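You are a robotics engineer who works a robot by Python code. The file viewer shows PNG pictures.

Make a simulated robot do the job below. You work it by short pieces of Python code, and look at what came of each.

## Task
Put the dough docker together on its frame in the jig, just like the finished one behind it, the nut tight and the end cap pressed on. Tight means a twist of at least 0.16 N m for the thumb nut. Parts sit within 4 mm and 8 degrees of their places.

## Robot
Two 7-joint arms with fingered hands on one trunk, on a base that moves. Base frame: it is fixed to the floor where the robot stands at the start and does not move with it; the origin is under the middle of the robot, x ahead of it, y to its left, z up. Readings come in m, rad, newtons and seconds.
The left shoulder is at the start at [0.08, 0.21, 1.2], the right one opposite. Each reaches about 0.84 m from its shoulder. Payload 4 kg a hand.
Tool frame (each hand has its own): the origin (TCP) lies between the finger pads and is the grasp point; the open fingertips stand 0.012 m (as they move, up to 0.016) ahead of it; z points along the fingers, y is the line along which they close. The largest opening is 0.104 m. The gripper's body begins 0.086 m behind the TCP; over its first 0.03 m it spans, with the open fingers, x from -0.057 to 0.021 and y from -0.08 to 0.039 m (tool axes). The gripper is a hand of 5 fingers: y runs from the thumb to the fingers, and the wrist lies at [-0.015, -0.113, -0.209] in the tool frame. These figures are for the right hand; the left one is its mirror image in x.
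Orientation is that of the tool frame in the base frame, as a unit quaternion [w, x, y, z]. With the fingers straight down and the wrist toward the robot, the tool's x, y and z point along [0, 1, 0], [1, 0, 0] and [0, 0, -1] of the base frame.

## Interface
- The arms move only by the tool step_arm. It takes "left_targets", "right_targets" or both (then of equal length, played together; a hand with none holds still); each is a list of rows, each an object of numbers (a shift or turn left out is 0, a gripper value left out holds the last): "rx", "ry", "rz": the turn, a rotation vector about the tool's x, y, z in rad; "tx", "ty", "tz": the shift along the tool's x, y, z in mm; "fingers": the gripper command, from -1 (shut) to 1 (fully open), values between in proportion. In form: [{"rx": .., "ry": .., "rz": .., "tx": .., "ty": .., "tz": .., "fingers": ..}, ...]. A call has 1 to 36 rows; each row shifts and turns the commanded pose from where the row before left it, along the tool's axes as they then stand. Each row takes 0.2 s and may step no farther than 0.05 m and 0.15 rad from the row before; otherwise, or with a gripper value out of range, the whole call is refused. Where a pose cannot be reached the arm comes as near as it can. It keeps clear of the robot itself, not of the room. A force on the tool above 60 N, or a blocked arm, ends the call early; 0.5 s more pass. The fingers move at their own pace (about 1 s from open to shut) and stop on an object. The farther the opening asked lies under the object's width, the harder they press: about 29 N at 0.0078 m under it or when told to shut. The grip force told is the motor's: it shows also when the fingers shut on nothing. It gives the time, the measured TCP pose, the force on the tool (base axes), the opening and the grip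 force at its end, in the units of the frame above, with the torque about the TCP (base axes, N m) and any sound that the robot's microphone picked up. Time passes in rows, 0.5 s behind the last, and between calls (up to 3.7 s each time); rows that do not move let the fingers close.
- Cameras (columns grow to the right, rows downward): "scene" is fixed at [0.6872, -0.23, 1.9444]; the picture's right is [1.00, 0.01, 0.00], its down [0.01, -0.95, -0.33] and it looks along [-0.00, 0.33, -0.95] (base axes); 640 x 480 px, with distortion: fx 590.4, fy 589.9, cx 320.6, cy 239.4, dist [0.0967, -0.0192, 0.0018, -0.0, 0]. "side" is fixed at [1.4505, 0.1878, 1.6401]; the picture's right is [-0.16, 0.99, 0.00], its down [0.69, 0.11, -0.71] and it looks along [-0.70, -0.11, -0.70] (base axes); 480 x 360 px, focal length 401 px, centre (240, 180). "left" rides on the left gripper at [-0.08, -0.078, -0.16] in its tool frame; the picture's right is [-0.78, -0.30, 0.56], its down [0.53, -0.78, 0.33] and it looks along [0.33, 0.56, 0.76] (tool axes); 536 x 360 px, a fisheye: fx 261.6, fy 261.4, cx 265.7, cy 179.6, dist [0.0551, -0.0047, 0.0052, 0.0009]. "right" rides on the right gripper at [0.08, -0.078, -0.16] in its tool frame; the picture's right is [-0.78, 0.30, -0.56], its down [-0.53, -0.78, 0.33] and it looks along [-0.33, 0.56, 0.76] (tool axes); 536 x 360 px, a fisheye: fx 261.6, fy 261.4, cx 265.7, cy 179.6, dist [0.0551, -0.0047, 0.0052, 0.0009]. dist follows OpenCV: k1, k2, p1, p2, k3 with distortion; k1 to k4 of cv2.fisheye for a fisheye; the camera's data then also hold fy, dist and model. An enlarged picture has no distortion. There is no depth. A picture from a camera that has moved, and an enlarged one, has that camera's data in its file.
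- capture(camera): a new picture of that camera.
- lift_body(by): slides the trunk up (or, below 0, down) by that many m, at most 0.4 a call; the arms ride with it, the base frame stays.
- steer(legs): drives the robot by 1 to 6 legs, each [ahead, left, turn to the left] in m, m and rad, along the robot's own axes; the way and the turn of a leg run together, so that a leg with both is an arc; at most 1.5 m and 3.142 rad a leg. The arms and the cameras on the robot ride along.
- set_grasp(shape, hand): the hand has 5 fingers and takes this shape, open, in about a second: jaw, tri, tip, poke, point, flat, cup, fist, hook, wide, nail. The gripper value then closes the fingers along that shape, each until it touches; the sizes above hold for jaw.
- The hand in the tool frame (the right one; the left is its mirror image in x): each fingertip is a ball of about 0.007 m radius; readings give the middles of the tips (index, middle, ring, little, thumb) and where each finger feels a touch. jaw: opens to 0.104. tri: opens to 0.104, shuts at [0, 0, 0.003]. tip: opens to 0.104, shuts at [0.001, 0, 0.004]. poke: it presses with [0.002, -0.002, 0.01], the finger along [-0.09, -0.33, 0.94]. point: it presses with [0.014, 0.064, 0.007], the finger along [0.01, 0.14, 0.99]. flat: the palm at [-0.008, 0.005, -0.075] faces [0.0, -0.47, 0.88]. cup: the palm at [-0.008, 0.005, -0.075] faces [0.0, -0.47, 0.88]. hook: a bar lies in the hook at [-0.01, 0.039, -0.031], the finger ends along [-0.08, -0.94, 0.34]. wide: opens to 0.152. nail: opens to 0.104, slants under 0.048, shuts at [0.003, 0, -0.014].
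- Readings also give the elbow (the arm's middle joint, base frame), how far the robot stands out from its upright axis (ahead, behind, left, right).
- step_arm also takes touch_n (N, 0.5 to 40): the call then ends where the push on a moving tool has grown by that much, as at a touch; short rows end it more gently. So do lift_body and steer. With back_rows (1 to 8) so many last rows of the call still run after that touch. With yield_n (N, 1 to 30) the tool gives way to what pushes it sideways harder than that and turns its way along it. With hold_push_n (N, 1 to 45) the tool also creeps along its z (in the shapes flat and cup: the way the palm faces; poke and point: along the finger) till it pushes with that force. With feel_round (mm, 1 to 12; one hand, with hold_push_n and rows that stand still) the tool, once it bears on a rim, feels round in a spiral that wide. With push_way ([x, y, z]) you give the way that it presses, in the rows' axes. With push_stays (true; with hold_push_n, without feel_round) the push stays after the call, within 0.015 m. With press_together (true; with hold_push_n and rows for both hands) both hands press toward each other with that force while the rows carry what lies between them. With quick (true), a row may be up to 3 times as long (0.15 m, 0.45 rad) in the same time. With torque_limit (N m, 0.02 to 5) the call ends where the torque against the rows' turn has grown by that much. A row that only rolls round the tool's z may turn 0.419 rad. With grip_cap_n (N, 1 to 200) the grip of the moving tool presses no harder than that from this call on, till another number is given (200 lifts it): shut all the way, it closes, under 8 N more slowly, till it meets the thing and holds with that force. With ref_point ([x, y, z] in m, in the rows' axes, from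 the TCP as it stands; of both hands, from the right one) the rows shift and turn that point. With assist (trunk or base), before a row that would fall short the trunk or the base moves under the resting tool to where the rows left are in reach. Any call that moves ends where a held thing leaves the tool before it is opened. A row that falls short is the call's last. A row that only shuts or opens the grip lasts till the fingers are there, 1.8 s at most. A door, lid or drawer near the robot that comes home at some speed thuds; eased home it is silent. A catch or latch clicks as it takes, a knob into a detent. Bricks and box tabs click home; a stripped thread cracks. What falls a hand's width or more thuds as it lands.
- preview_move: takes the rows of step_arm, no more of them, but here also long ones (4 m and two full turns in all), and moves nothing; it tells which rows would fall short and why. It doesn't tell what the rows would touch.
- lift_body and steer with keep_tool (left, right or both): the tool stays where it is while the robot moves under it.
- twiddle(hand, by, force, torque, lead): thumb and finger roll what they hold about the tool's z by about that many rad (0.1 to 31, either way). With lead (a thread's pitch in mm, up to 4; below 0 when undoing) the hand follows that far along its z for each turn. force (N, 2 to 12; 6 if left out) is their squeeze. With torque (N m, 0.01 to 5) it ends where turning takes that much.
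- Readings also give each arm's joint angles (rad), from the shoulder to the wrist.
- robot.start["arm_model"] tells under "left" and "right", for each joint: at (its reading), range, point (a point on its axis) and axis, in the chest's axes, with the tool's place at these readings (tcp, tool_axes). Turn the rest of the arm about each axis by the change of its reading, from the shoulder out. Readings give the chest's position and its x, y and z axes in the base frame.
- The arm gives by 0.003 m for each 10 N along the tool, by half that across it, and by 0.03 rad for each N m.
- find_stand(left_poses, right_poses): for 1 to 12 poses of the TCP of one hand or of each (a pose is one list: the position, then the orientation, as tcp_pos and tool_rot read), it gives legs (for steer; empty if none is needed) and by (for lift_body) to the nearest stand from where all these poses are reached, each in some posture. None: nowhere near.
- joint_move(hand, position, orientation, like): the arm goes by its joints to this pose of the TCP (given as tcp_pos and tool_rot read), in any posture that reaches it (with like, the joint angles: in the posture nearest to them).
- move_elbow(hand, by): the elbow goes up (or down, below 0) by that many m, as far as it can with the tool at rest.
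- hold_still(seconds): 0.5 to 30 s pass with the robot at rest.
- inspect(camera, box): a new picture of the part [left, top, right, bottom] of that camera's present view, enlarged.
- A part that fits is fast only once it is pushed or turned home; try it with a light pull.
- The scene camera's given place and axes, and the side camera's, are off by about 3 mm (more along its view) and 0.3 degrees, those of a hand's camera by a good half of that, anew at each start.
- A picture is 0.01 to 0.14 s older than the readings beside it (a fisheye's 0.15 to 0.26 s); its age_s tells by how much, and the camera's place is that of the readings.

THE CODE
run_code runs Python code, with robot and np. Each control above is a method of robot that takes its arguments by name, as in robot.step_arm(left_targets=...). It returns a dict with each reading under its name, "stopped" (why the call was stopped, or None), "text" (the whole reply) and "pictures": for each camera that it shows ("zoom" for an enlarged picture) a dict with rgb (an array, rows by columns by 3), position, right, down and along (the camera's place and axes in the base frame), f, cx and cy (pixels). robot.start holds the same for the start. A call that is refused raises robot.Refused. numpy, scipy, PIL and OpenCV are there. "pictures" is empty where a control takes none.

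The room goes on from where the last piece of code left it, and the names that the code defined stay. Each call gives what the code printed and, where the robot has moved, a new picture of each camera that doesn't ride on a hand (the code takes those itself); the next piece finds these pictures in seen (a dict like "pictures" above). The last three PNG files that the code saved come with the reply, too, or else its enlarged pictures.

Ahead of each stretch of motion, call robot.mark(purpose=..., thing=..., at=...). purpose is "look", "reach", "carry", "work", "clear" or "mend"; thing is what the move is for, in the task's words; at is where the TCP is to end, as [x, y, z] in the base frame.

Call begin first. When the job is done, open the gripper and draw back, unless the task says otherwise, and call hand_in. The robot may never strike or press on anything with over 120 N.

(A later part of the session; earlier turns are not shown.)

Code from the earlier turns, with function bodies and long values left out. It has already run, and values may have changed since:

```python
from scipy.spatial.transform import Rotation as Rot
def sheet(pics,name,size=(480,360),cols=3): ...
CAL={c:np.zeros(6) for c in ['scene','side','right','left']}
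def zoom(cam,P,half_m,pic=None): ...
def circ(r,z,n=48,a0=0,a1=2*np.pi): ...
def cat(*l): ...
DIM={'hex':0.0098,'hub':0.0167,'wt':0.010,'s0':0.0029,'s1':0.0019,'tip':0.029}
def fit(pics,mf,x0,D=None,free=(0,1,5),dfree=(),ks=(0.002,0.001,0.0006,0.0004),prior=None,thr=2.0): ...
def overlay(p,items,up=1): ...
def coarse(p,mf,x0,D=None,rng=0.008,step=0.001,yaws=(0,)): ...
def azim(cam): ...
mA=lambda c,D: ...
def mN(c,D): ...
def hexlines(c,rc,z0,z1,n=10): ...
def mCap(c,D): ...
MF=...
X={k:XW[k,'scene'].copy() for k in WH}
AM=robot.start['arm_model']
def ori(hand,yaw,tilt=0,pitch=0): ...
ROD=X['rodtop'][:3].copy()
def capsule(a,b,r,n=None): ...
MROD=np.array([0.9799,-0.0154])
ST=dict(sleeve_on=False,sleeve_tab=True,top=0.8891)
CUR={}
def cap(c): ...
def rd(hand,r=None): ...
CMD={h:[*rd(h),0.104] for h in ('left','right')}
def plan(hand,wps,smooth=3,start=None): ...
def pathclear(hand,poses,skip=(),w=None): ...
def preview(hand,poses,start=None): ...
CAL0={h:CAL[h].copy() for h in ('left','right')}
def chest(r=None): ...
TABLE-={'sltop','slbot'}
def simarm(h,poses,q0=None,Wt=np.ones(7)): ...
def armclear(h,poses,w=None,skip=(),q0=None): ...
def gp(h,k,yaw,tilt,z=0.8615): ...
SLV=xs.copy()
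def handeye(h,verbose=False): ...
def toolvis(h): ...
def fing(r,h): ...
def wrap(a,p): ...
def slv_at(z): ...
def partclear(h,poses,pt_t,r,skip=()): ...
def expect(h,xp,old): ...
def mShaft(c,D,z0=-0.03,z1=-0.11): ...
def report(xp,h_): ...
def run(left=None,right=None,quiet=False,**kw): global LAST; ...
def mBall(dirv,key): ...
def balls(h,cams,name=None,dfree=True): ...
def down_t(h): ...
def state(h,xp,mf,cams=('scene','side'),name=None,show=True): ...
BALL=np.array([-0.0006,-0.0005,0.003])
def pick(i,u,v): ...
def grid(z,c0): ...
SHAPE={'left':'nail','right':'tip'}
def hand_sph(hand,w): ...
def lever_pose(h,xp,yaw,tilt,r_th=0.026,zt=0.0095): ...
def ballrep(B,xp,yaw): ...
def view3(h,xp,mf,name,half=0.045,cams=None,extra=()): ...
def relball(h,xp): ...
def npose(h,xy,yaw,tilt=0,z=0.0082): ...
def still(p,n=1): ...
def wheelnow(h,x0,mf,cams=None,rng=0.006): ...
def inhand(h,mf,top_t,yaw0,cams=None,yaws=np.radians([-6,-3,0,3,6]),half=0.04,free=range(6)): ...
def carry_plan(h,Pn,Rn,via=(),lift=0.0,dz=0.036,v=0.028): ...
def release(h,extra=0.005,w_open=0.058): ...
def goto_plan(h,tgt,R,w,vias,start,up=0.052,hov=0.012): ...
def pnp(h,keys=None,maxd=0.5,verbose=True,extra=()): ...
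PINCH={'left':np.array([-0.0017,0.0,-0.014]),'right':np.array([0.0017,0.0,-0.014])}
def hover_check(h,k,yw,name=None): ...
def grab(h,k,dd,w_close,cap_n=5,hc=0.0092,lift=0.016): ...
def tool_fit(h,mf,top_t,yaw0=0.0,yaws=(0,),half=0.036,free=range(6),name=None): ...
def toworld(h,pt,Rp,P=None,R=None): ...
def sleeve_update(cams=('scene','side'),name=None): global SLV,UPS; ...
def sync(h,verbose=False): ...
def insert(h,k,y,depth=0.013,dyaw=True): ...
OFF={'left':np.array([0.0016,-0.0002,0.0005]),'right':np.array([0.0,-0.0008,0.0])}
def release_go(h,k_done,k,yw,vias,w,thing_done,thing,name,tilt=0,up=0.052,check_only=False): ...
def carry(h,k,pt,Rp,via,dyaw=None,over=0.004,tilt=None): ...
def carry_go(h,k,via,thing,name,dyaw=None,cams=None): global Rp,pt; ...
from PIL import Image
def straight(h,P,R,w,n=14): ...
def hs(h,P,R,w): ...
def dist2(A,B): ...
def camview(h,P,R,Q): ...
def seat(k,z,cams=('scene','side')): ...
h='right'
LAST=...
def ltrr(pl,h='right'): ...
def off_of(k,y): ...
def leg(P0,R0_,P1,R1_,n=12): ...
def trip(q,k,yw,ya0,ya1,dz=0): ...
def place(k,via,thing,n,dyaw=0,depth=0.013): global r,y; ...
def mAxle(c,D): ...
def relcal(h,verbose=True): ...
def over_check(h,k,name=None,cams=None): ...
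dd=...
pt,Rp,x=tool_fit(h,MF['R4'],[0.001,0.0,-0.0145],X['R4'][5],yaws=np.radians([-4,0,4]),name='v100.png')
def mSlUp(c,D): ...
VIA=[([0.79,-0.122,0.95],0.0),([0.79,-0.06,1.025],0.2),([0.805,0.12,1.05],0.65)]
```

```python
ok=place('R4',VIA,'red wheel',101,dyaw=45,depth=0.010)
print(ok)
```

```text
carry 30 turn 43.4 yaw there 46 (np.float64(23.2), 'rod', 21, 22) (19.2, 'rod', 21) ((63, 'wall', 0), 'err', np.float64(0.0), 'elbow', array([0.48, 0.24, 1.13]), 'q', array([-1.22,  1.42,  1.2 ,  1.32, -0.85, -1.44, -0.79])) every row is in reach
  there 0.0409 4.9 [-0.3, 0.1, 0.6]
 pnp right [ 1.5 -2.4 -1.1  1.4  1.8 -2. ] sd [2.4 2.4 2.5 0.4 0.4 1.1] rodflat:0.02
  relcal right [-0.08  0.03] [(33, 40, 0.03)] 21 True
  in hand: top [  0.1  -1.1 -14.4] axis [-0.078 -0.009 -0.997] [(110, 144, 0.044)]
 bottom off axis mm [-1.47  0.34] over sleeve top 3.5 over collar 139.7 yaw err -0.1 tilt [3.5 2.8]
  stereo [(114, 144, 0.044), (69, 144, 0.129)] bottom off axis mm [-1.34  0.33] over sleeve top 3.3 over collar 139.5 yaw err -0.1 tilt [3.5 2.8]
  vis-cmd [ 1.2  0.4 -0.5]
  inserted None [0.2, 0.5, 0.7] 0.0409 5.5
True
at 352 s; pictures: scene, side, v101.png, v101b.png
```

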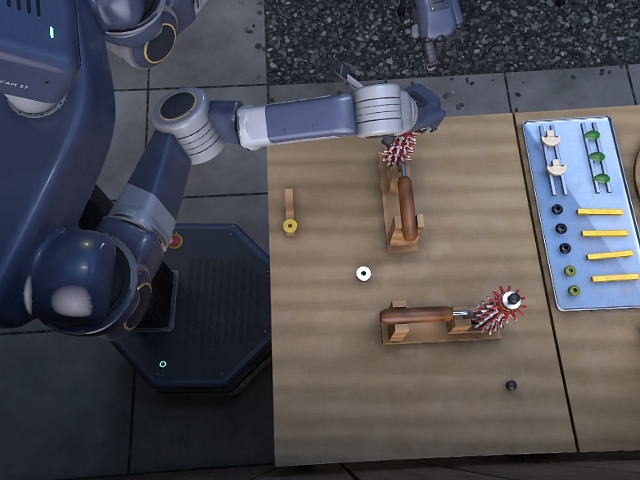

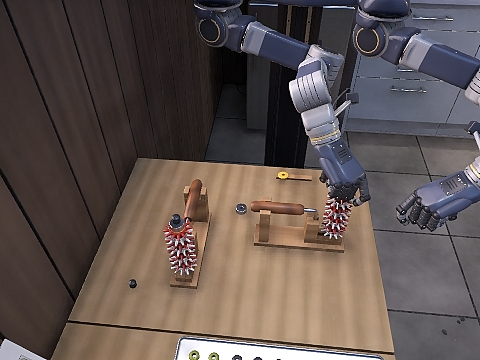

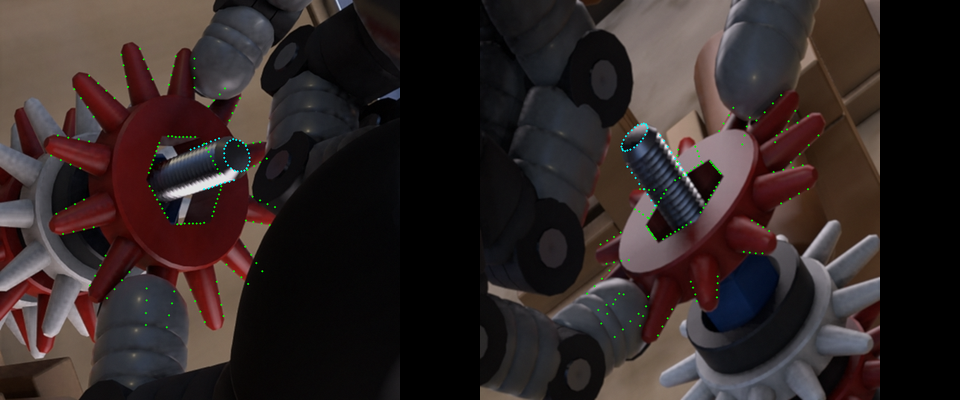

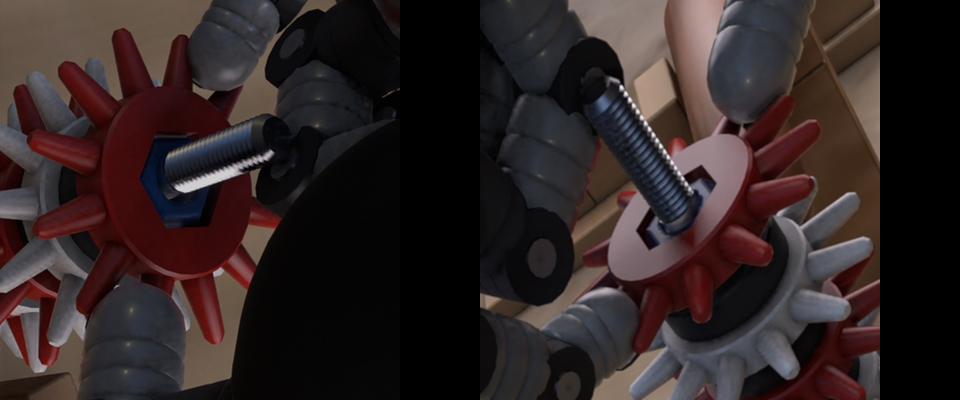

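```python
print({k:round(v*1000,2) for k,v in DIM.items()}); print({k:np.round(X[k],4).tolist() for k in ('wa2','nut','cap','rodflat')}); print([k for k in X]); print(MROD)
Image.fromarray(seen['side']['rgb']).save('v59.png')
```

```text
{'hex': 9.6, 'hub': 16.7, 'wt': 9.0, 's0': 2.65, 's1': 1.88, 'tip': 29.0, 'sp_o': 13.82, 'sp_i': 9.7, 'sp_h': 7.65, 'wa_o': 13.62, 'wa_i': 4.5, 'wa_h': 3.0, 'nu_o': 14.14, 'nu_i': 4.0, 'nu_h': 12.0, 'rod': 3.88, 'rodf': 2.94, 'rodL': 163.0, 'col': 8.7, 'colh': 6.0, 'sl_c': 9.16, 'sl_b': 4.44, 'sl_L': 127.0, 'fl_r': 15.9, 'fl_h': 2.9, 'cap_r': 7.9, 'cap_h': 15.5, 'bi': 7.0, 'bt': 7.9}
{'wa2': [0.6239, 0.1737, 0.8613, 0.0, 0.0, 0.0], 'nut': [0.7654, 0.0765, 0.8633, 0.0, 0.0, 0.3349], 'cap': [1.0212, -0.1251, 0.8671, 0.0, 0.0, 0.0], 'rodflat': [0.8314, 0.3047, 1.0532, 0.0, 0.0, 0.0]}
['R1', 'R2', 'R3', 'R4', 'W1', 'W2', 'W3', 'W4', 'S1', 'S2', 'S3', 'S4', 'S5', 'S6', 'S7', 'wa1', 'wa2', 'nut', 'cap', 'rodtop', 'collar', 'sltop', 'slbot', 'rodflat']
[ 0.9799 -0.0154]
at 352 s; pictures: v59.png
```

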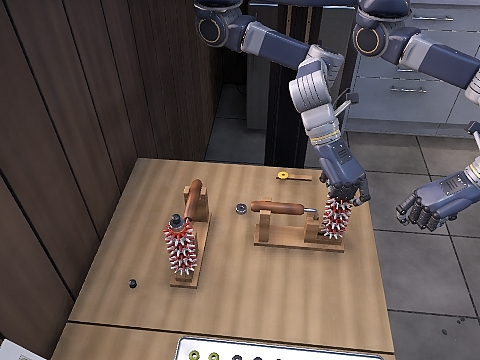

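```python
h='right'; sync(h); P,R,w0=CMD[h]; rl=[(P,R,0.057)]
Rt=ori(h,15); WAIT=np.r_[X['cap'][:2]-OFF[h][:2],0.925]
fr=lambda a:Rot.from_rotvec(Rot.from_matrix(Rt@R.T).as_rotvec()*a).as_matrix()@R
plr=plan(h,[(P+[0,0,0.05],None,None,0.02),(np.array([0.835,0.25,1.075]),fr(0.2),None,0.032),(np.array([0.865,-0.03,1.04]),fr(0.9),None,0.032),(np.array([0.925,-0.12,1.01]),Rt,None,0.032),(np.array([1.005,-0.128,0.96]),Rt,None,0.03),(WAIT,Rt,None,0.02)],start=rl[-1])
far=[p for p in plr if np.hypot(*(p[0]-P)[:2])>0.004]
print(len(plr),pathclear(h,far),armclear(h,plr),preview(h,rl+plr)[:40])
o=simarm(h,plr); elR=o[-1][1]; c,A=chest(); shR=c+A@np.array(AM['right']['point'][1]); shL=c+A@np.array(AM['left']['point'][1])
RA=np.vstack([hs('right',WAIT,Rt,0.06),capsule(Rt@[-0.015,-0.1135,-0.2093]+WAIT,elR,0.05),capsule(elR,shR,0.06)])
SHAPE['left']='tip'; sync('left'); PL,RL,_=CMD['left']; rgL=np.array(AM['left']['range'])
def lcheck(pl,q0=None):
    o=simarm('left',pl,q0); qs=np.array([t[0] for t in o]); m=np.minimum(qs-rgL[:,0],rgL[:,1]-qs); j=np.unravel_index(m.argmin(),m.shape)
    d=min(dist2(np.vstack([hs('left',P,R,w),capsule(R@[0.015,-0.1135,-0.2093]+P,t[1],0.05)]),RA) for (P,R,w),t in zip(pl,o))
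    return o[-1][0],f"n {len(pl)} margin {m.min():.2f} j{j[1]+1} err {max(t[2] for t in o)*1000:.0f} to right arm {d*1000:.0f} {pathclear('left',pl)} elbow {np.round(o[-1][1],2)} q {np.round(o[-1][0],2)}"
print(BALL)
for yw in (-20,-30,-40):
    T,Rw=gp('left','wa2',yw,0,0.86)
    pl=plan('left',[(np.array([0.72,0.40,0.98]),None,0.04,0.032),(T+[0,0,0.06],Rw,0.04,0.032),(T,Rw,0.04,0.02)])
    q,t=lcheck(pl); print('wa2',yw,t,preview('left',pl)[:120].split('\n')[0])
    for ya in (yw,):
        AX=np.r_[ROD[:2],1.07]; p2=plan('left',[(T+[0.01,0.01,0.06],None,None,0.03),(np.array([0.74,0.27,1.06]),None,None,0.03),(AX,ori('left',ya),None,0.03)],start=pl[-1]); q,t=lcheck(p2,q); print('   axle',t)
        for yn in (-60,-75,-90):
            T2,Rn=gp('left','nut',yn,0,0.86)
            p3=plan('left',[(np.array([0.765,0.27,1.06]),None,None,0.03),(np.array([0.74,0.16,0.94]),Rn,None,0.03),(T2+[0,0,0.035],Rn,None,0.03),(T2,Rn,None,0.03)],start=p2[-1]); _,t=lcheck(p3,q); print('      nut',yn,t)
SHAPE['left']='nail'
Image.fromarray(seen['side']['rgb']).save('v59.png')
```

```text
24 (np.float64(21.6), 'rod', 0, 21) ((30, 'wall', 21), 'err', np.float64(0.0), 'elbow', array([0.68, 0.02, 1.12]), 'q', array([-0.16,  1.38,  1.37,  0.81, -0.77, -1.19, -0.99])) every row is in reach
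right fingertips a
[-0.0006 -0.0005  0.003 ]
wa2 -20 n 19 margin 0.18 j4 err 0 to right arm 70 (np.float64(49.7), 'stack', 7, 19) elbow [0.62 0.51 1.04] q [ 0.45  1.05 -1.93  2.23  0.31 -1.59  1.49] left hand would fall short: row 13, 14, 15, 16 (row 13: the arm would meet the other arm; short by 0.004 m and 0.017 rad
   axle n 14 margin 0.24 j4 err 0 to right arm 69 (np.float64(11.9), 'rod', 11, 14) elbow [0.6  0.59 1.13] q [ 0.73  1.43 -1.08  1.77  1.15 -1.53  0.55]
      nut -60 n 16 margin 0.41 j6 err 0 to right arm 29 (np.float64(11.5), 'jig', 11, 16) elbow [0.64 0.47 1.04] q [ 0.28  1.07 -1.47  1.56  0.93 -1.02  0.22]
      nut -75 n 18 margin 0.41 j6 err 0 to right arm 50 (np.float64(14.1), 'rod', 1, 18) elbow [0.64 0.47 1.04] q [ 0.27  1.07 -1.42  1.47  1.18 -1.02 -0.21]
      nut -90 n 21 margin 0.41 j6 err 0 to right arm 71 (np.float64(11.6), 'jig', 20, 21) elbow [0.65 0.46 1.04] q [ 0.23  1.08 -1.35  1.35  1.39 -1.1  -0.6 ]
wa2 -30 n 19 margin 0.20 j4 err 0 to right arm 89 (np.float64(49.4), 'stack', 7, 19) elbow [0.61 0.53 1.04] q [ 0.56  1.06 -1.95  2.25  0.33 -1.42  1.28] left hand would fall short: row 14, 15, 16 (row 14: the arm would meet the other arm; short by 0.024 m and 0.07 rad; the
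   axle n 14 margin 0.24 j4 err 0 to right arm 90 (np.float64(15.8), 'rod', 11, 14) elbow [0.59 0.6  1.14] q [ 0.78  1.46 -1.11  1.73  1.29 -1.44  0.35]
      nut -60 n 15 margin 0.53 j6 err 0 to right arm 29 (np.float64(11.3), 'jig', 10, 15) elbow [0.65 0.47 1.05] q [ 0.28  1.1  -1.51  1.56  0.96 -0.99  0.24]
      nut -75 n 17 margin 0.53 j6 err 0 to right arm 50 (np.float64(15.2), 'jig', 12, 17) elbow [0.64 0.47 1.05] q [ 0.28  1.1  -1.46  1.47  1.2  -0.99 -0.19]
      nut -90 n 19 margin 0.53 j6 err 0 to right arm 71 (np.float64(11.6), 'jig', 18, 19) elbow [0.65 0.46 1.05] q [ 0.23  1.1  -1.39  1.35  1.42 -1.07 -0.59]
wa2 -40 n 19 margin 0.22 j4 err 0 to right arm 108 (np.float64(49.0), 'stack', 7, 19) elbow [0.59 0.55 1.05] q [ 0.66  1.06 -1.95  2.25  0.4  -1.27  1.05] left hand would fall short: row 14, 15, 16 (row 14: the arm would meet the other arm; short by 0.012 m and 0.035 rad; th
   axle n 14 margin 0.25 j4 err 0 to right arm 109 (np.float64(17.1), 'rod', 12, 14) elbow [0.59 0.61 1.15] q [ 0.81  1.49 -1.14  1.68  1.45 -1.36  0.13]
      nut -60 n 15 margin 0.61 j4 err 0 to right arm 29 (np.float64(11.3), 'jig', 10, 15) elbow [0.65 0.47 1.06] q [ 0.29  1.14 -1.55  1.56  0.98 -0.96  0.27]
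      nut -75 n 15 margin 0.63 j4 err 0 to right arm 50 (np.float64(15.2), 'jig', 10, 15) elbow [0.65 0.47 1.06] q [ 0.28  1.14 -1.5   1.47  1.24 -0.96 -0.18]
      nut -90 n 17 margin 0.63 j6 err 0 to right arm 71 (np.float64(11.6), 'jig', 16, 17) elbow [0.65 0.46 1.05] q [ 0.24  1.13 -1.43  1.35  1.45 -1.04 -0.59]
at 352 s; pictures: scene, side, v59.png
```

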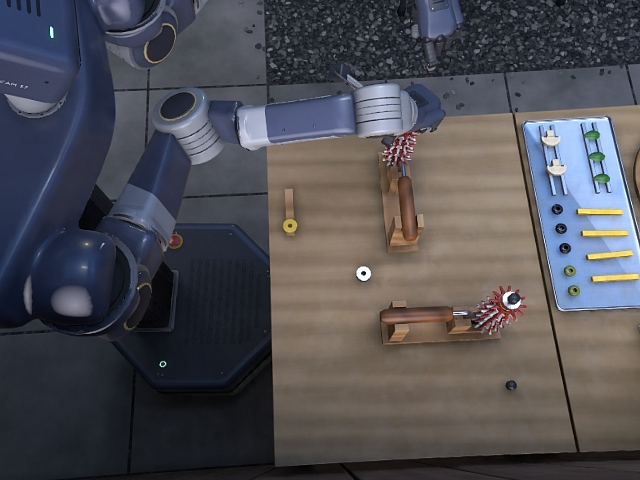

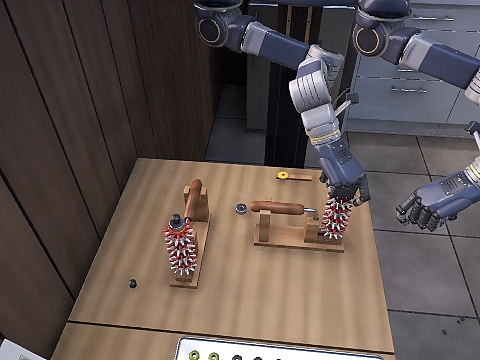

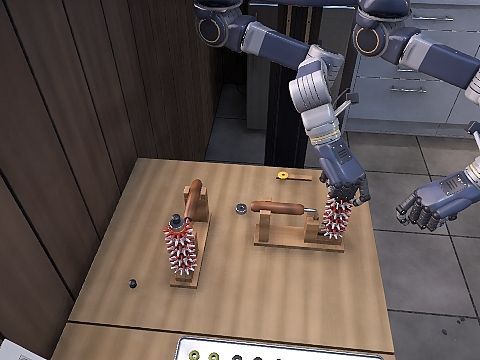

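```python
h='right'
robot.mark(purpose='clear',thing='red wheel',at=list(map(float,CMD[h][0]+[0,0,0.05])))
r=run(right=rl,quiet=True)
robot.mark(purpose='reach',thing='end cap',at=list(map(float,WAIT)))
r=run(right=plr)
ST['top']=1.023
x,zs=seat('R4',1.023)
cap('left'); cap('right')
sheet([overlay(z,[(MF['R4'],x,DIM)]) for z in zs]+[zoom('left',np.r_[ROD[:2],1.01],0.05,CUR['left'])],'v102.png',size=(480,400),cols=3)
```

```text
t=358.8 stopped=None
 right: P=[ 1.0194 -0.1239  0.9252] P-cmd=[-0.4  0.7  0.2] rot-cmd=[ 0.4 -2.8  2. ] F=[-0.3, -0.2, -0.2] w=0.0577 grip=0.1 elbow=[0.6795, 0.0271, 1.1229]
  seat R4 top z 1.0229 expected 1.023 off [ 0.3 -0.1] yaw 45.7 [(125, 144, 0.071), (104, 144, 0.07)]
at 359 s; pictures: scene, side, v102.png
```

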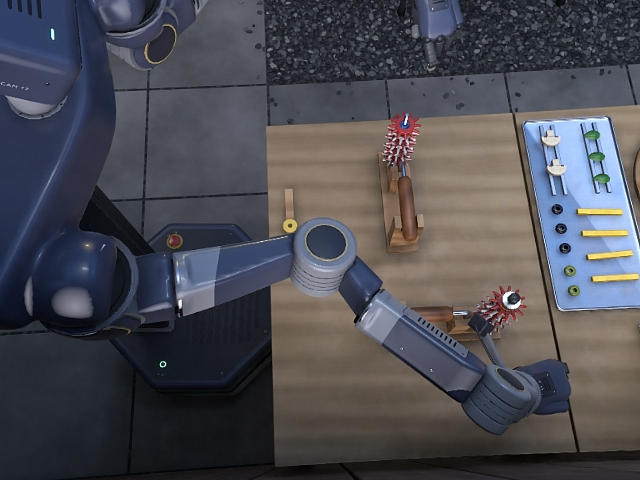

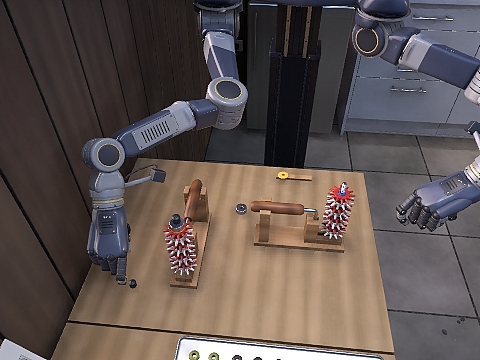

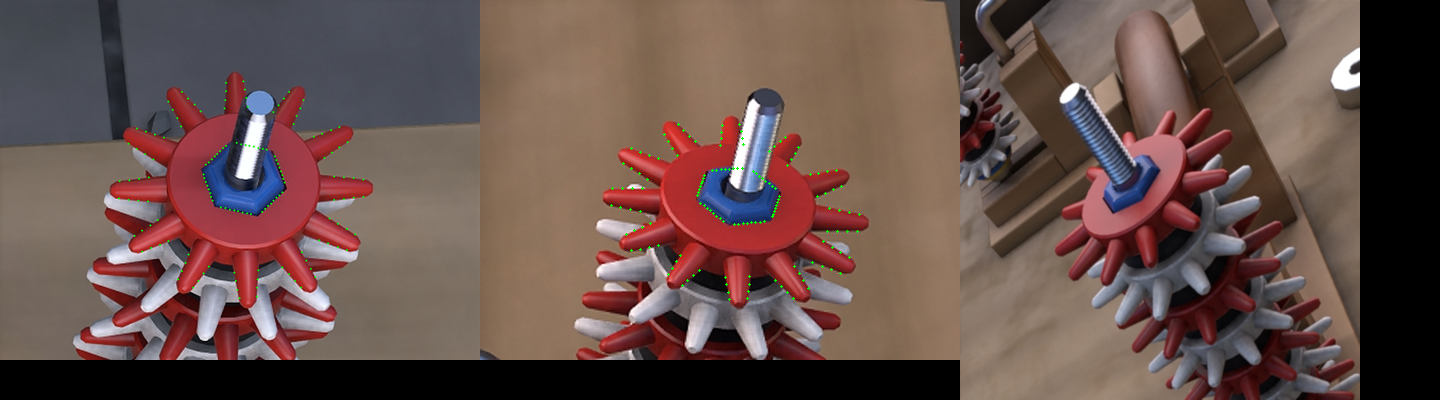

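```python
zs=[zoom(c,np.r_[MROD,1.035],0.04) for c in ('scene','side')]
best=None
for yw in np.radians(np.arange(0,30,3)):
    x,_,q,_=fit(zs,MF['R4'],np.r_[MROD,1.023,0,0,yw],free=(0,1,2,5),ks=(0.0015,0.0008,0.0005,0.0004)); s=sum(a[0] for a in q)
    if best is None or s>best[0]: best=(s,x,q)
xr=best[1]; print('model top wheel',np.round(xr,4),best[2])
best=None
for z in (1.037,1.039,1.041):
  for yw in np.radians(np.arange(0,30,5)):
    x,_,q,_=fit(zs,mN,np.r_[xr[:2],z,0,0,yw],free=(0,1,2,5),ks=(0.001,0.0006,0.0004)); s=sum(a[0] for a in q)
    if best is None or s>best[0]: best=(s,x,q)
xn=best[1]; print('model nut',np.round(xn,4),best[2])
best=None
for z in np.arange(1.052,1.066,0.0015):
    x,_,q,_=fit(zs,mCap,np.r_[xr[:2],z,0,0,0],free=(0,1,2),ks=(0.001,0.0006,0.0004)); s=sum(a[0] for a in q)
    if best is None or s>best[0]: best=(s,x,q)
xc=best[1]; print('model cap',np.round(xc,4),best[2]); MODEL=dict(R=xr,N=xn,C=xc)
sheet([overlay(z,[(mN,xn,DIM),(mCap,xc,DIM)]) for z in zs]+[zoom('left',np.r_[MROD,1.035],0.04,CUR['left']),zoom('right',X['cap'][:3],0.02,CUR['right']),zoom('side',X['cap'][:3],0.02),zoom('side',X['nut'][:3],0.025)],'v103.png',size=(520,430),cols=3)
```

```text
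model top wheel [ 0.98   -0.0153  1.0251  0.      0.      0.0595] [(98, 144, 0.038), (63, 144, 0.087)]
model nut [ 0.98   -0.0156  1.041   0.      0.      0.0584] [(37, 64, 0.101), (28, 64, 0.173)]
model cap [ 0.98   -0.0153  1.0601  0.      0.      0.    ] [(45, 48, 0.032), (39, 48, 0.054)]
Traceback (most recent call last):
  File "code147", line 18, in <module>
    sheet([overlay(z,[(mN,xn,DIM),(mCap,xc,DIM)]) for z in zs]+[zoom('left',np.r_[MROD,1.035],0.04,CUR['left']),zoom('right',X['cap'][:3],0.02,CUR['right']),zoom('side',X['cap'][:3],0.02),zoom('side',X['nut'][:3],0.025)],'v103.png',size=(520,430),cols=3)
    ~~~~~^^^^^^^^^^^^^^^^^^^^^^^^^^^^^^^^^^^^^^^^^^^^^^^^^^^^^^^^^^^^^^^^^^^^^^^^^^^^^^^^^^^^^^^^^^^^^^^^^^^^^^^^^^^^^^^^^^^^^^^^^^^^^^^^^^^^^^^^^^^^^^^^^^^^^^^^^^^^^^^^^^^^^^^^^^^^^^^^^^^^^^^^^^^^^^^^^^^^^^^^^^^^^^^^^^^^^^^^^^^^^^^^^^^^^^^^^^^^^^^^^^^^^
  File "code8", line 14, in sheet
    im=Image.fromarray(a); s=min(size[0]/im.width,size[1]/im.height)
AttributeError: 'NoneType' object has no attribute '__array_interface__'
at 359 s; pictures: 1708_zoom.png, 1709_zoom.png, 1710_zoom.png
```

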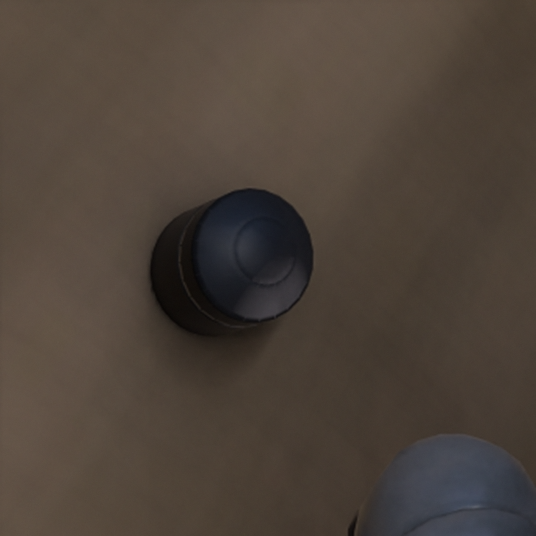

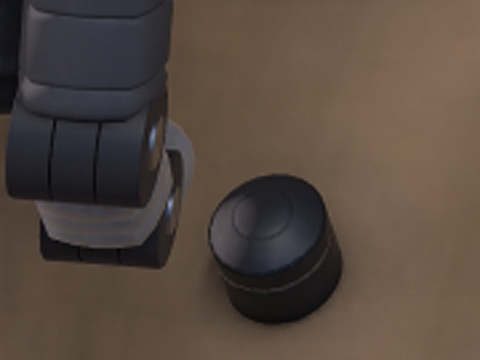

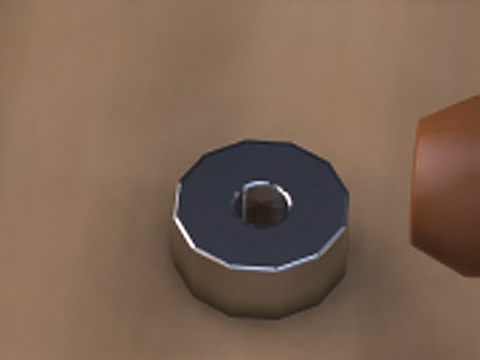

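```python
sheet([overlay(z,[(mN,xn,DIM),(mCap,xc,DIM)]) for z in zs]+[zoom('side',X['wa2'][:3],0.03),zoom('scene',X['wa2'][:3],0.03),zoom('left',X['wa2'][:3],0.03,CUR['left'])],'v103.png',size=(520,430),cols=3)
h='left'; SHAPE[h]='tip'; sync(h,True)
T,Rw=gp(h,'wa2',-25,0,0.86); T=T-OFF[h]
pl=still(plan(h,[(np.array([0.72,0.40,0.98]),None,0.04,0.032),(T+[0,0,0.06],Rw,0.04,0.032),(T+[0,0,0.025],Rw,0.04,0.018),(T+[0,0,0.015],Rw,0.04,0.008)],start=(*CMD[h][:2],0.104)),2)
print(lcheck(pl)[1],preview(h,pl)[:200]); SHAPE[h]='nail'; print(OFF,PINCH)
```

```text
sync left meas-cmd [-0.2 -0.7 -0.3] [-2.3  1.6 -0.3]
n 21 margin 0.18 j4 err 0 to right arm 79 (np.float64(49.8), 'stack', 7, 21) elbow [0.62 0.52 1.04] q [ 0.49  1.06 -1.89  2.28  0.35 -1.55  1.37] every row is in reach
left fingertips at the last pose, as now bent (base frame): [[0.655, 0.159, 0.884], [0.623, 0.184, 0.924], [0.627, 0.2, 0.932], [0.631, 0.211, 0.938], [0.59, 0.189, 0.885]]
{'left': array([ 0.0016, -0.0002,  0.0005]), 'right': array([ 0.0014, -0.0005,  0.001 ])} {'left': array([-0.0017,  0.    , -0.014 ]), 'right': array([ 0.0008,  0.    , -0.014 ])}
at 359 s; pictures: scene, side, v103.png
```

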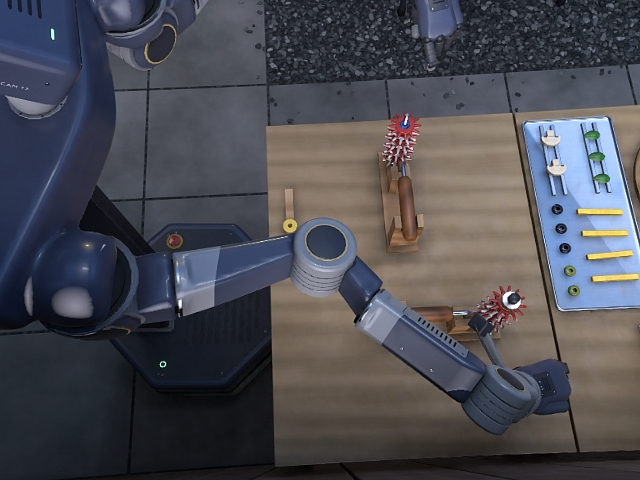

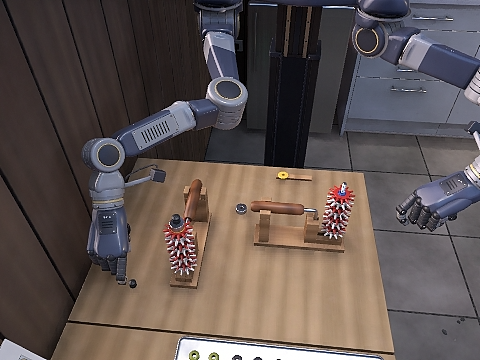

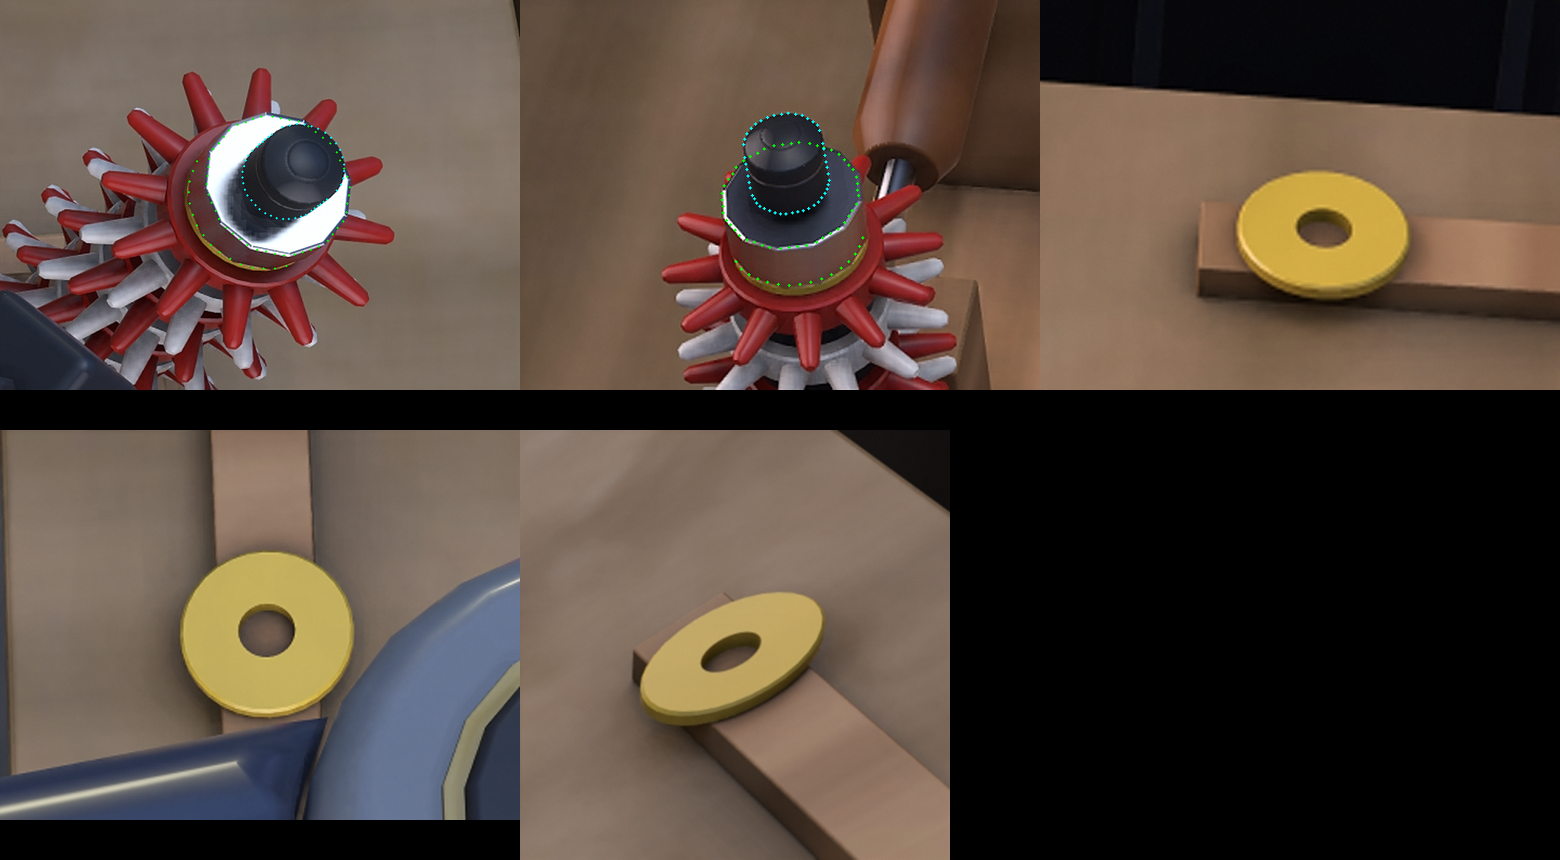

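```python
h='left'; CAL0['left']=np.array([0.0007,0,0.0027,-0.0004,0.0003,0.0011]); PINCH['left']=BALL.copy()
T,Rw=gp(h,'wa2',-20,0,0.86); T=T-OFF[h]
robot.mark(purpose='reach',thing='washer',at=list(map(float,T)))
LAST=robot.set_grasp(shape='tip',hand='left'); SHAPE[h]='tip'; CMD[h][2]=0.104; sync(h,True)
pl=still(plan(h,[(np.array([0.72,0.40,0.98]),None,0.04,0.032),(T+[0,0,0.06],Rw,0.04,0.032),(T+[0,0,0.025],Rw,0.04,0.018),(T+[0,0,0.015],Rw,0.04,0.008)]),2)
pv=preview(h,pl); print(lcheck(pl)[1],pv[:30])
if pv.startswith('every'):
    r=run(left=pl); fing(r,h)
    dd=hover_check(h,'wa2',-20,'v104.png'); print(dd,np.round((toolvis(h)[0]-CMD[h][0])*1000,1))
```

```text
sync left meas-cmd [-0.1 -0.7 -0.5] [-2.5  1.5 -0.3]
n 22 margin 0.18 j4 err 0 to right arm 69 (np.float64(50.2), 'stack', 7, 22) elbow [0.63 0.51 1.04] q [ 0.44  1.05 -1.88  2.27  0.34 -1.64  1.47] every row is in reach
left fin
t=364.8 stopped=None
 left: P=[0.6231 0.1745 0.8769] P-cmd=[ 0.1  0.2 -0.6] rot-cmd=[ 4.4  0.7 -1.9] F=[0.3, -0.1, -0.1] w=0.0413 grip=0.0 elbow=[0.6241, 0.5029, 1.0424]
  w 0.0413 grip 0.0 tips [[0.0004, 0.027, 0.0041], [0.0, -0.0287, 0.0034]] touch None meanF [0.13, -0.2, -0.07] P [0.6231, 0.1745, 0.8769]
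 pnp left [ 0.6  0.5  2.5 -0.5  0.1  0.9] sd [2.3 2.3 2.5 0.5 0.5 0.7] wa2:0.07
 hover wa2 along/across/height vis [ 0.5 -0.5 22.8] reading [-1.6 -0.1 22.5] yaw err -0.2
[-0.0003  0.0006 -0.0228] [ 1.9 -0.9 -0.3]
at 365 s; pictures: scene, side, v104.png
```

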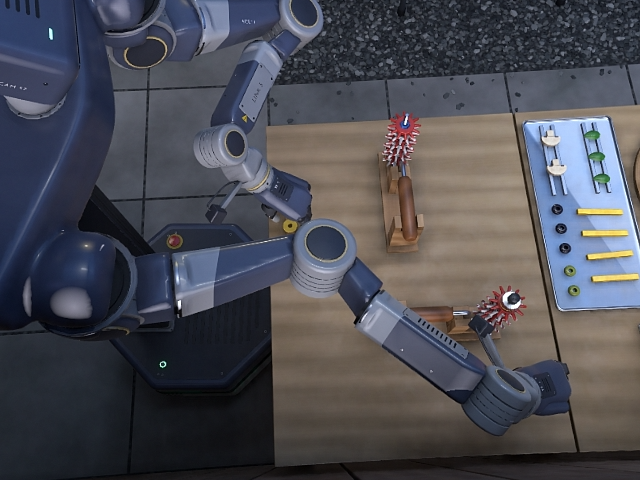

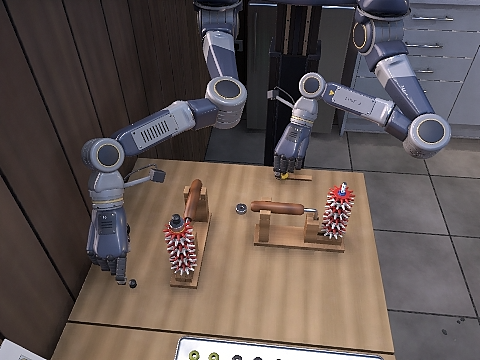

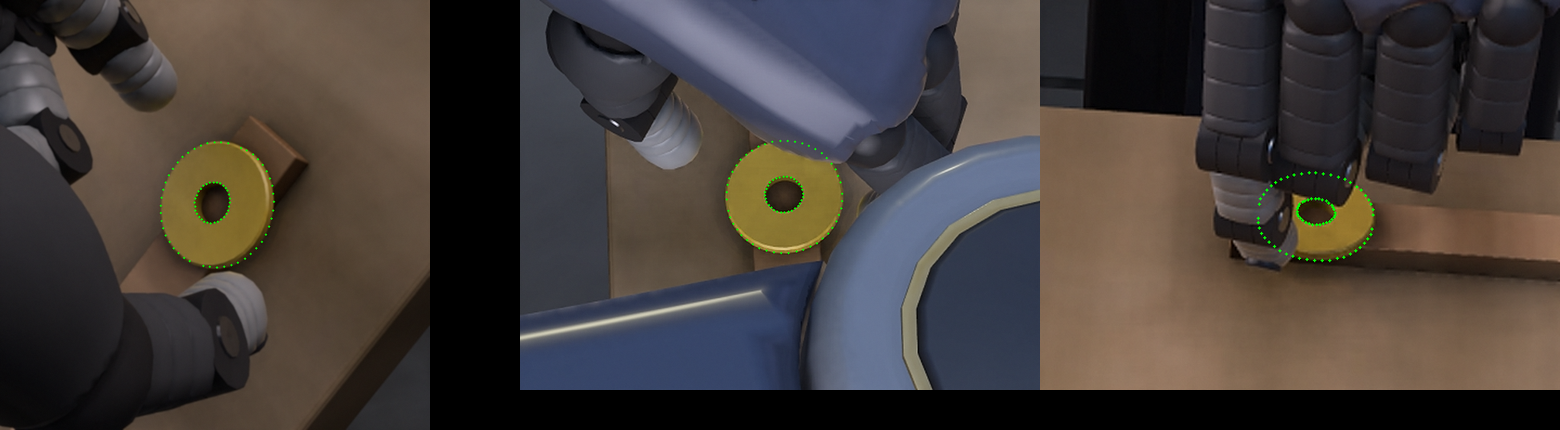

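```python
P,R,w=CMD[h]; lat=np.r_[dd[:2],0]
r=run(left=still([(P+lat*a-[0,0,0.0135*b],R,w) for a,b in ((0.8,0.45),(1,0.85),(1,1))],1),touch_n=3,quiet=True); fing(r,h)
d2=hover_check(h,'wa2',-20)
if not r['stopped'] and 0.008<-d2[2]<0.0108 and np.hypot(*d2[:2])<0.0015:
    TABLE.discard('wa2'); P,R,w=CMD[h]
    r=run(left=[(P,R,0.014)],grip_cap_n=6,quiet=True); fing(r,h)
    if r['left_grip_force']>3 and r['left_width']>0.02:
        r=run(left=[(P+[0,0,0.008*a],R,0.014) for a in (1,2)],quiet=True); fing(r,h)
    pt,Rp,x=tool_fit(h,mA,[-0.0005,0,0.002],0,free=(0,1,2,3,4),half=0.028,name='v105.png')
```

```text
w 0.0413 grip 0.0 tips [[0.0004, 0.027, 0.0041], [0.0, -0.0287, 0.0034]] touch None meanF None P [0.6227, 0.1754, 0.8638]
 pnp left [ 1.   2.1  2.2 -2.3  0.5  0.3] sd [2.3 2.3 2.5 0.5 0.5 0.6] wa2:0.06
 hover wa2 along/across/height vis [-0.3  1.2 10.5] reading [-2.3  0.6  9.4] yaw err -0.1
  w 0.0261 grip 6.1 tips [[-0.0007, 0.0176, 0.0031], [-0.0003, -0.0188, 0.0021]] touch [[-0.0008, 0.0128, 0.004], None, None, None, [0.0007, -0.0131, 0.0044]] meanF [0.12, -0.05, -0.23] P [0.6227, 0.1754, 0.8641]
t=368.1 stopped=stopped in row 2 (left hand): the held thing left the tool; the commanded pose is now the measured one
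 left: P=[0.6221 0.1741 0.878 ] P-cmd=[0. 0. 0.] rot-cmd=[0. 0. 0.] F=[0.4, 0.2, -0.9] w=0.0168 grip=5.7 elbow=[0.6235, 0.5027, 1.0398]
  w 0.0168 grip 5.7 tips [[-0.0008, 0.0149, 0.004], [0.0003, -0.0134, 0.0022]] touch None meanF None P [0.6221, 0.1741, 0.878]
  in hand: top [-5.3  0.1  0.4] axis [ 0.067  0.033 -0.997] [(15, 80, 0.098)]
at 368 s; pictures: scene, side, v105.png
```

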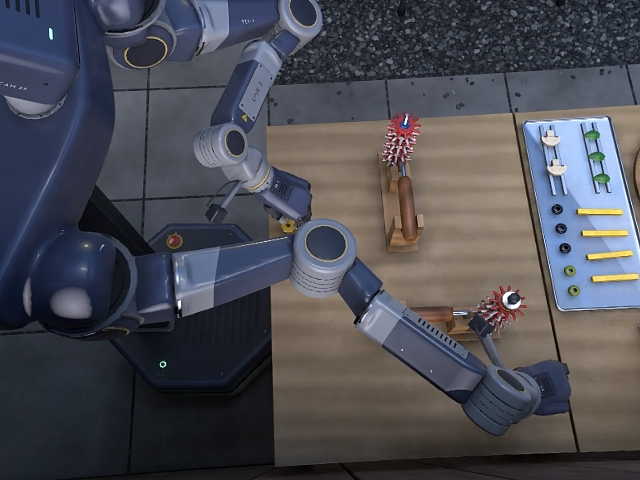

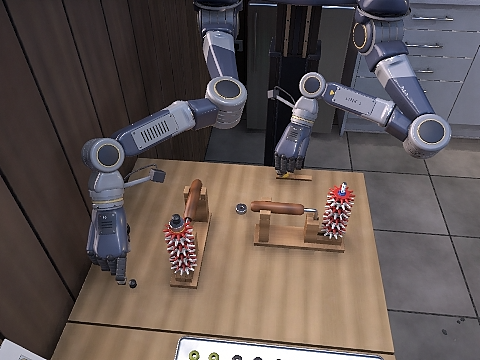

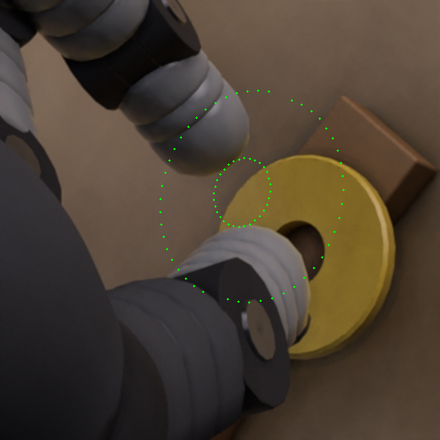

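```python
cap('left'); CAL['left']=np.array([0.8,1.3,2.35,-1.4,0.3,0.6])*1e-3
zs=[zoom('scene',X['wa2'][:3],0.028),zoom('left',X['wa2'][:3],0.028,CUR['left'])]
x=coarse(zs[0],mA,X['wa2'],rng=0.004,step=0.0004); x,_,q,_=fit(zs[:1],mA,x,free=(0,1),ks=(0.001,0.0006,0.0004)); print('scene',np.round((x-X['wa2'])[:3]*1000,2),q)
x2=coarse(zs[1],mA,X['wa2'],rng=0.004,step=0.0004); x2,_,q,_=fit(zs[1:],mA,x2,free=(0,1,3,4),ks=(0.001,0.0006,0.0004)); print('left',np.round((x2-X['wa2'])[:3]*1000,2),np.degrees(x2[3:5]),q)
sheet([overlay(z,[(mA,x,DIM)]) for z in zs],'v106.png',size=(520,430),cols=2)
```

```text
scene [-3.54  0.47  0.  ] [(52, 80, 0.098)]
left [-3.1  0.6  0. ] [-1.2366 -0.5655] [(50, 80, 0.054)]
at 368 s; pictures: v106.png
```

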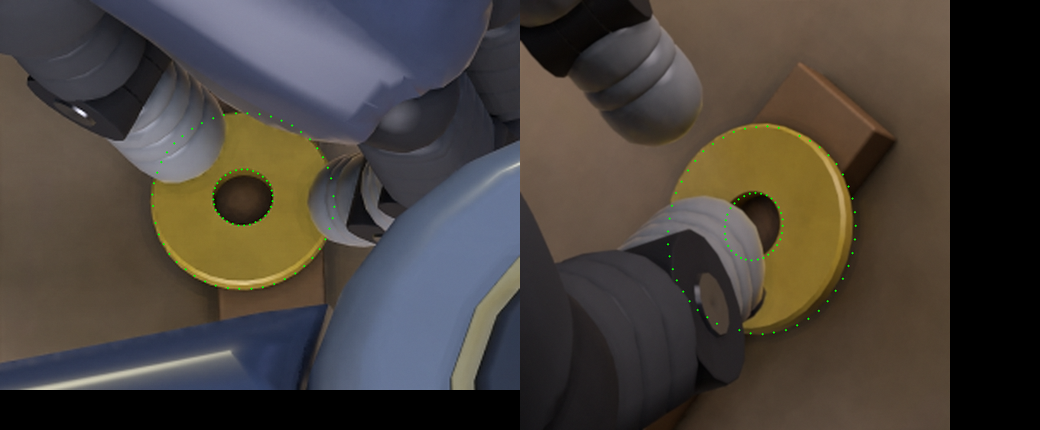

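```python
X['wa2'][:2]=(x[:2]*0.7+x2[:2]*0.3); TABLE.add('wa2')
sync(h,True); dd=hover_check(h,'wa2',-20); al=np.array([np.cos(np.radians(-20)),np.sin(np.radians(-20)),0]); print(dd)
dd=dd+al*0.0025
P,R,w=CMD[h]; lat=np.r_[dd[:2],0]; drop=-dd[2]-0.0082-0.0012
robot.mark(purpose='mend',thing='washer',at=list(map(float,P+lat-[0,0,drop])))
r=run(left=[(P+lat*a-[0,0,drop*b],R,0.042) for a,b in ((0.6,0.1),(1,0.45),(1,0.85),(1,1))],quiet=True)
for i in range(3):
    r=run(left=[tuple(CMD[h])]*(3 if i==0 else 2),hold_push_n=2.5,quiet=True)
    if r['stopped'] or r['left_ft_force'][2]>1.3: break
print(i,r['left_ft_force']); fing(r,h)
d2=hover_check(h,'wa2',-20,'v107.png')
```

```text
sync left meas-cmd [-1.  -1.1 -0.1] [ 2.5  1.8 -0.7]
 pnp left [ 0.9  0.9  2.4 -1.1  0.6  1.3] sd [2.3 2.3 2.5 0.5 0.5 0.8] wa2:0.07
 hover wa2 along/across/height vis [ 3.6  1.7 23.6] reading [ 1.  -0.1 23.6] yaw err -0.2
[-0.004  -0.0003 -0.0236]
0 [-1.0, -0.5, 1.6]
  w 0.042 grip 0.0 tips [[-0.0004, 0.0276, 0.0037], [-0.0002, -0.0289, 0.0027]] touch [[-0.0034, 0.0305, 0.0127], None, None, None, None] meanF [0.12, 0.53, 0.42] P [0.622, 0.1745, 0.8623]
 pnp left [ 0.4  0.5  2.5 -0.5 -0.2  0.5] sd [2.3 2.3 2.5 0.5 0.5 0.6] wa2:0.06
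 hover wa2 along/across/height vis [2.6 0.4 8.1] reading [0.8 0.2 7.9] yaw err -0.1
at 370 s; pictures: scene, side, v107.png
```

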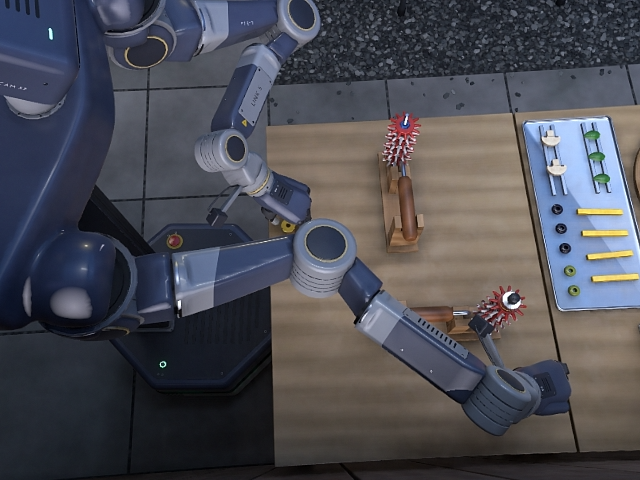

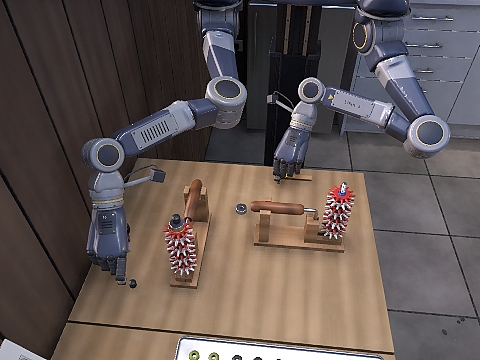

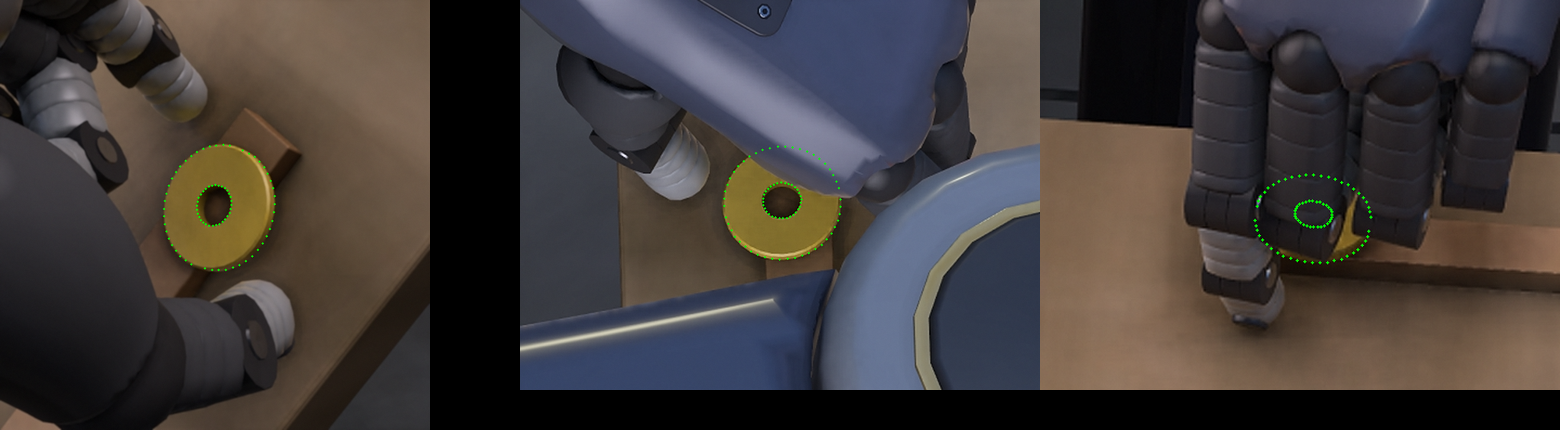

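```python
sync(h); P,R,w=CMD[h]; piv=np.array([0,0.0276,0.0037]); Rn=R@Rot.from_rotvec([-0.018,0,0]).as_matrix(); Pn=P+R@piv-Rn@piv
TABLE.discard('wa2')
r=run(left=[(Pn,Rn,0.042)]*2+[(Pn,Rn,0.016)]*5,hold_push_n=2.5,grip_cap_n=5,quiet=True); fing(r,h)
for i in range(3):
    if r['stopped'] or r['left_grip_force']>3: break
    r=run(left=[tuple(CMD[h])]*2,quiet=True); fing(r,h)
tips=np.array(r['left_fingertips'])[[0,4]]; Pm,Rm=rd(h); print('tip heights',(Pm+tips@Rm.T)[:,2], 'touch',[None if t is None else round((Pm+Rm@np.array(t))[2],4) for t in r['left_touch']] if r.get('left_touch') else None)
pt,Rp,x=tool_fit(h,mA,[-0.0005,0,0.002],0,free=(0,1,2,3,4),half=0.028,name='v108.png')
```

```text
w 0.0269 grip 5.4 tips [[-0.0004, 0.0181, 0.0027], [0.0004, -0.0194, 0.0023]] touch [[-0.0003, 0.0126, 0.0031], None, None, None, [-0.002, -0.0178, 0.0066]] meanF [-0.39, 0.17, 2.92] P [0.621, 0.1737, 0.8609]
tip heights [0.8585 0.8583] touch [np.float64(0.858), None, None, None, np.float64(0.854)]
  in hand: top [-0.8 -0.6 -0.6] axis [ 0.026  0.035 -0.999] [(65, 80, 0.036)]
at 372 s; pictures: scene, side, v108.png
```

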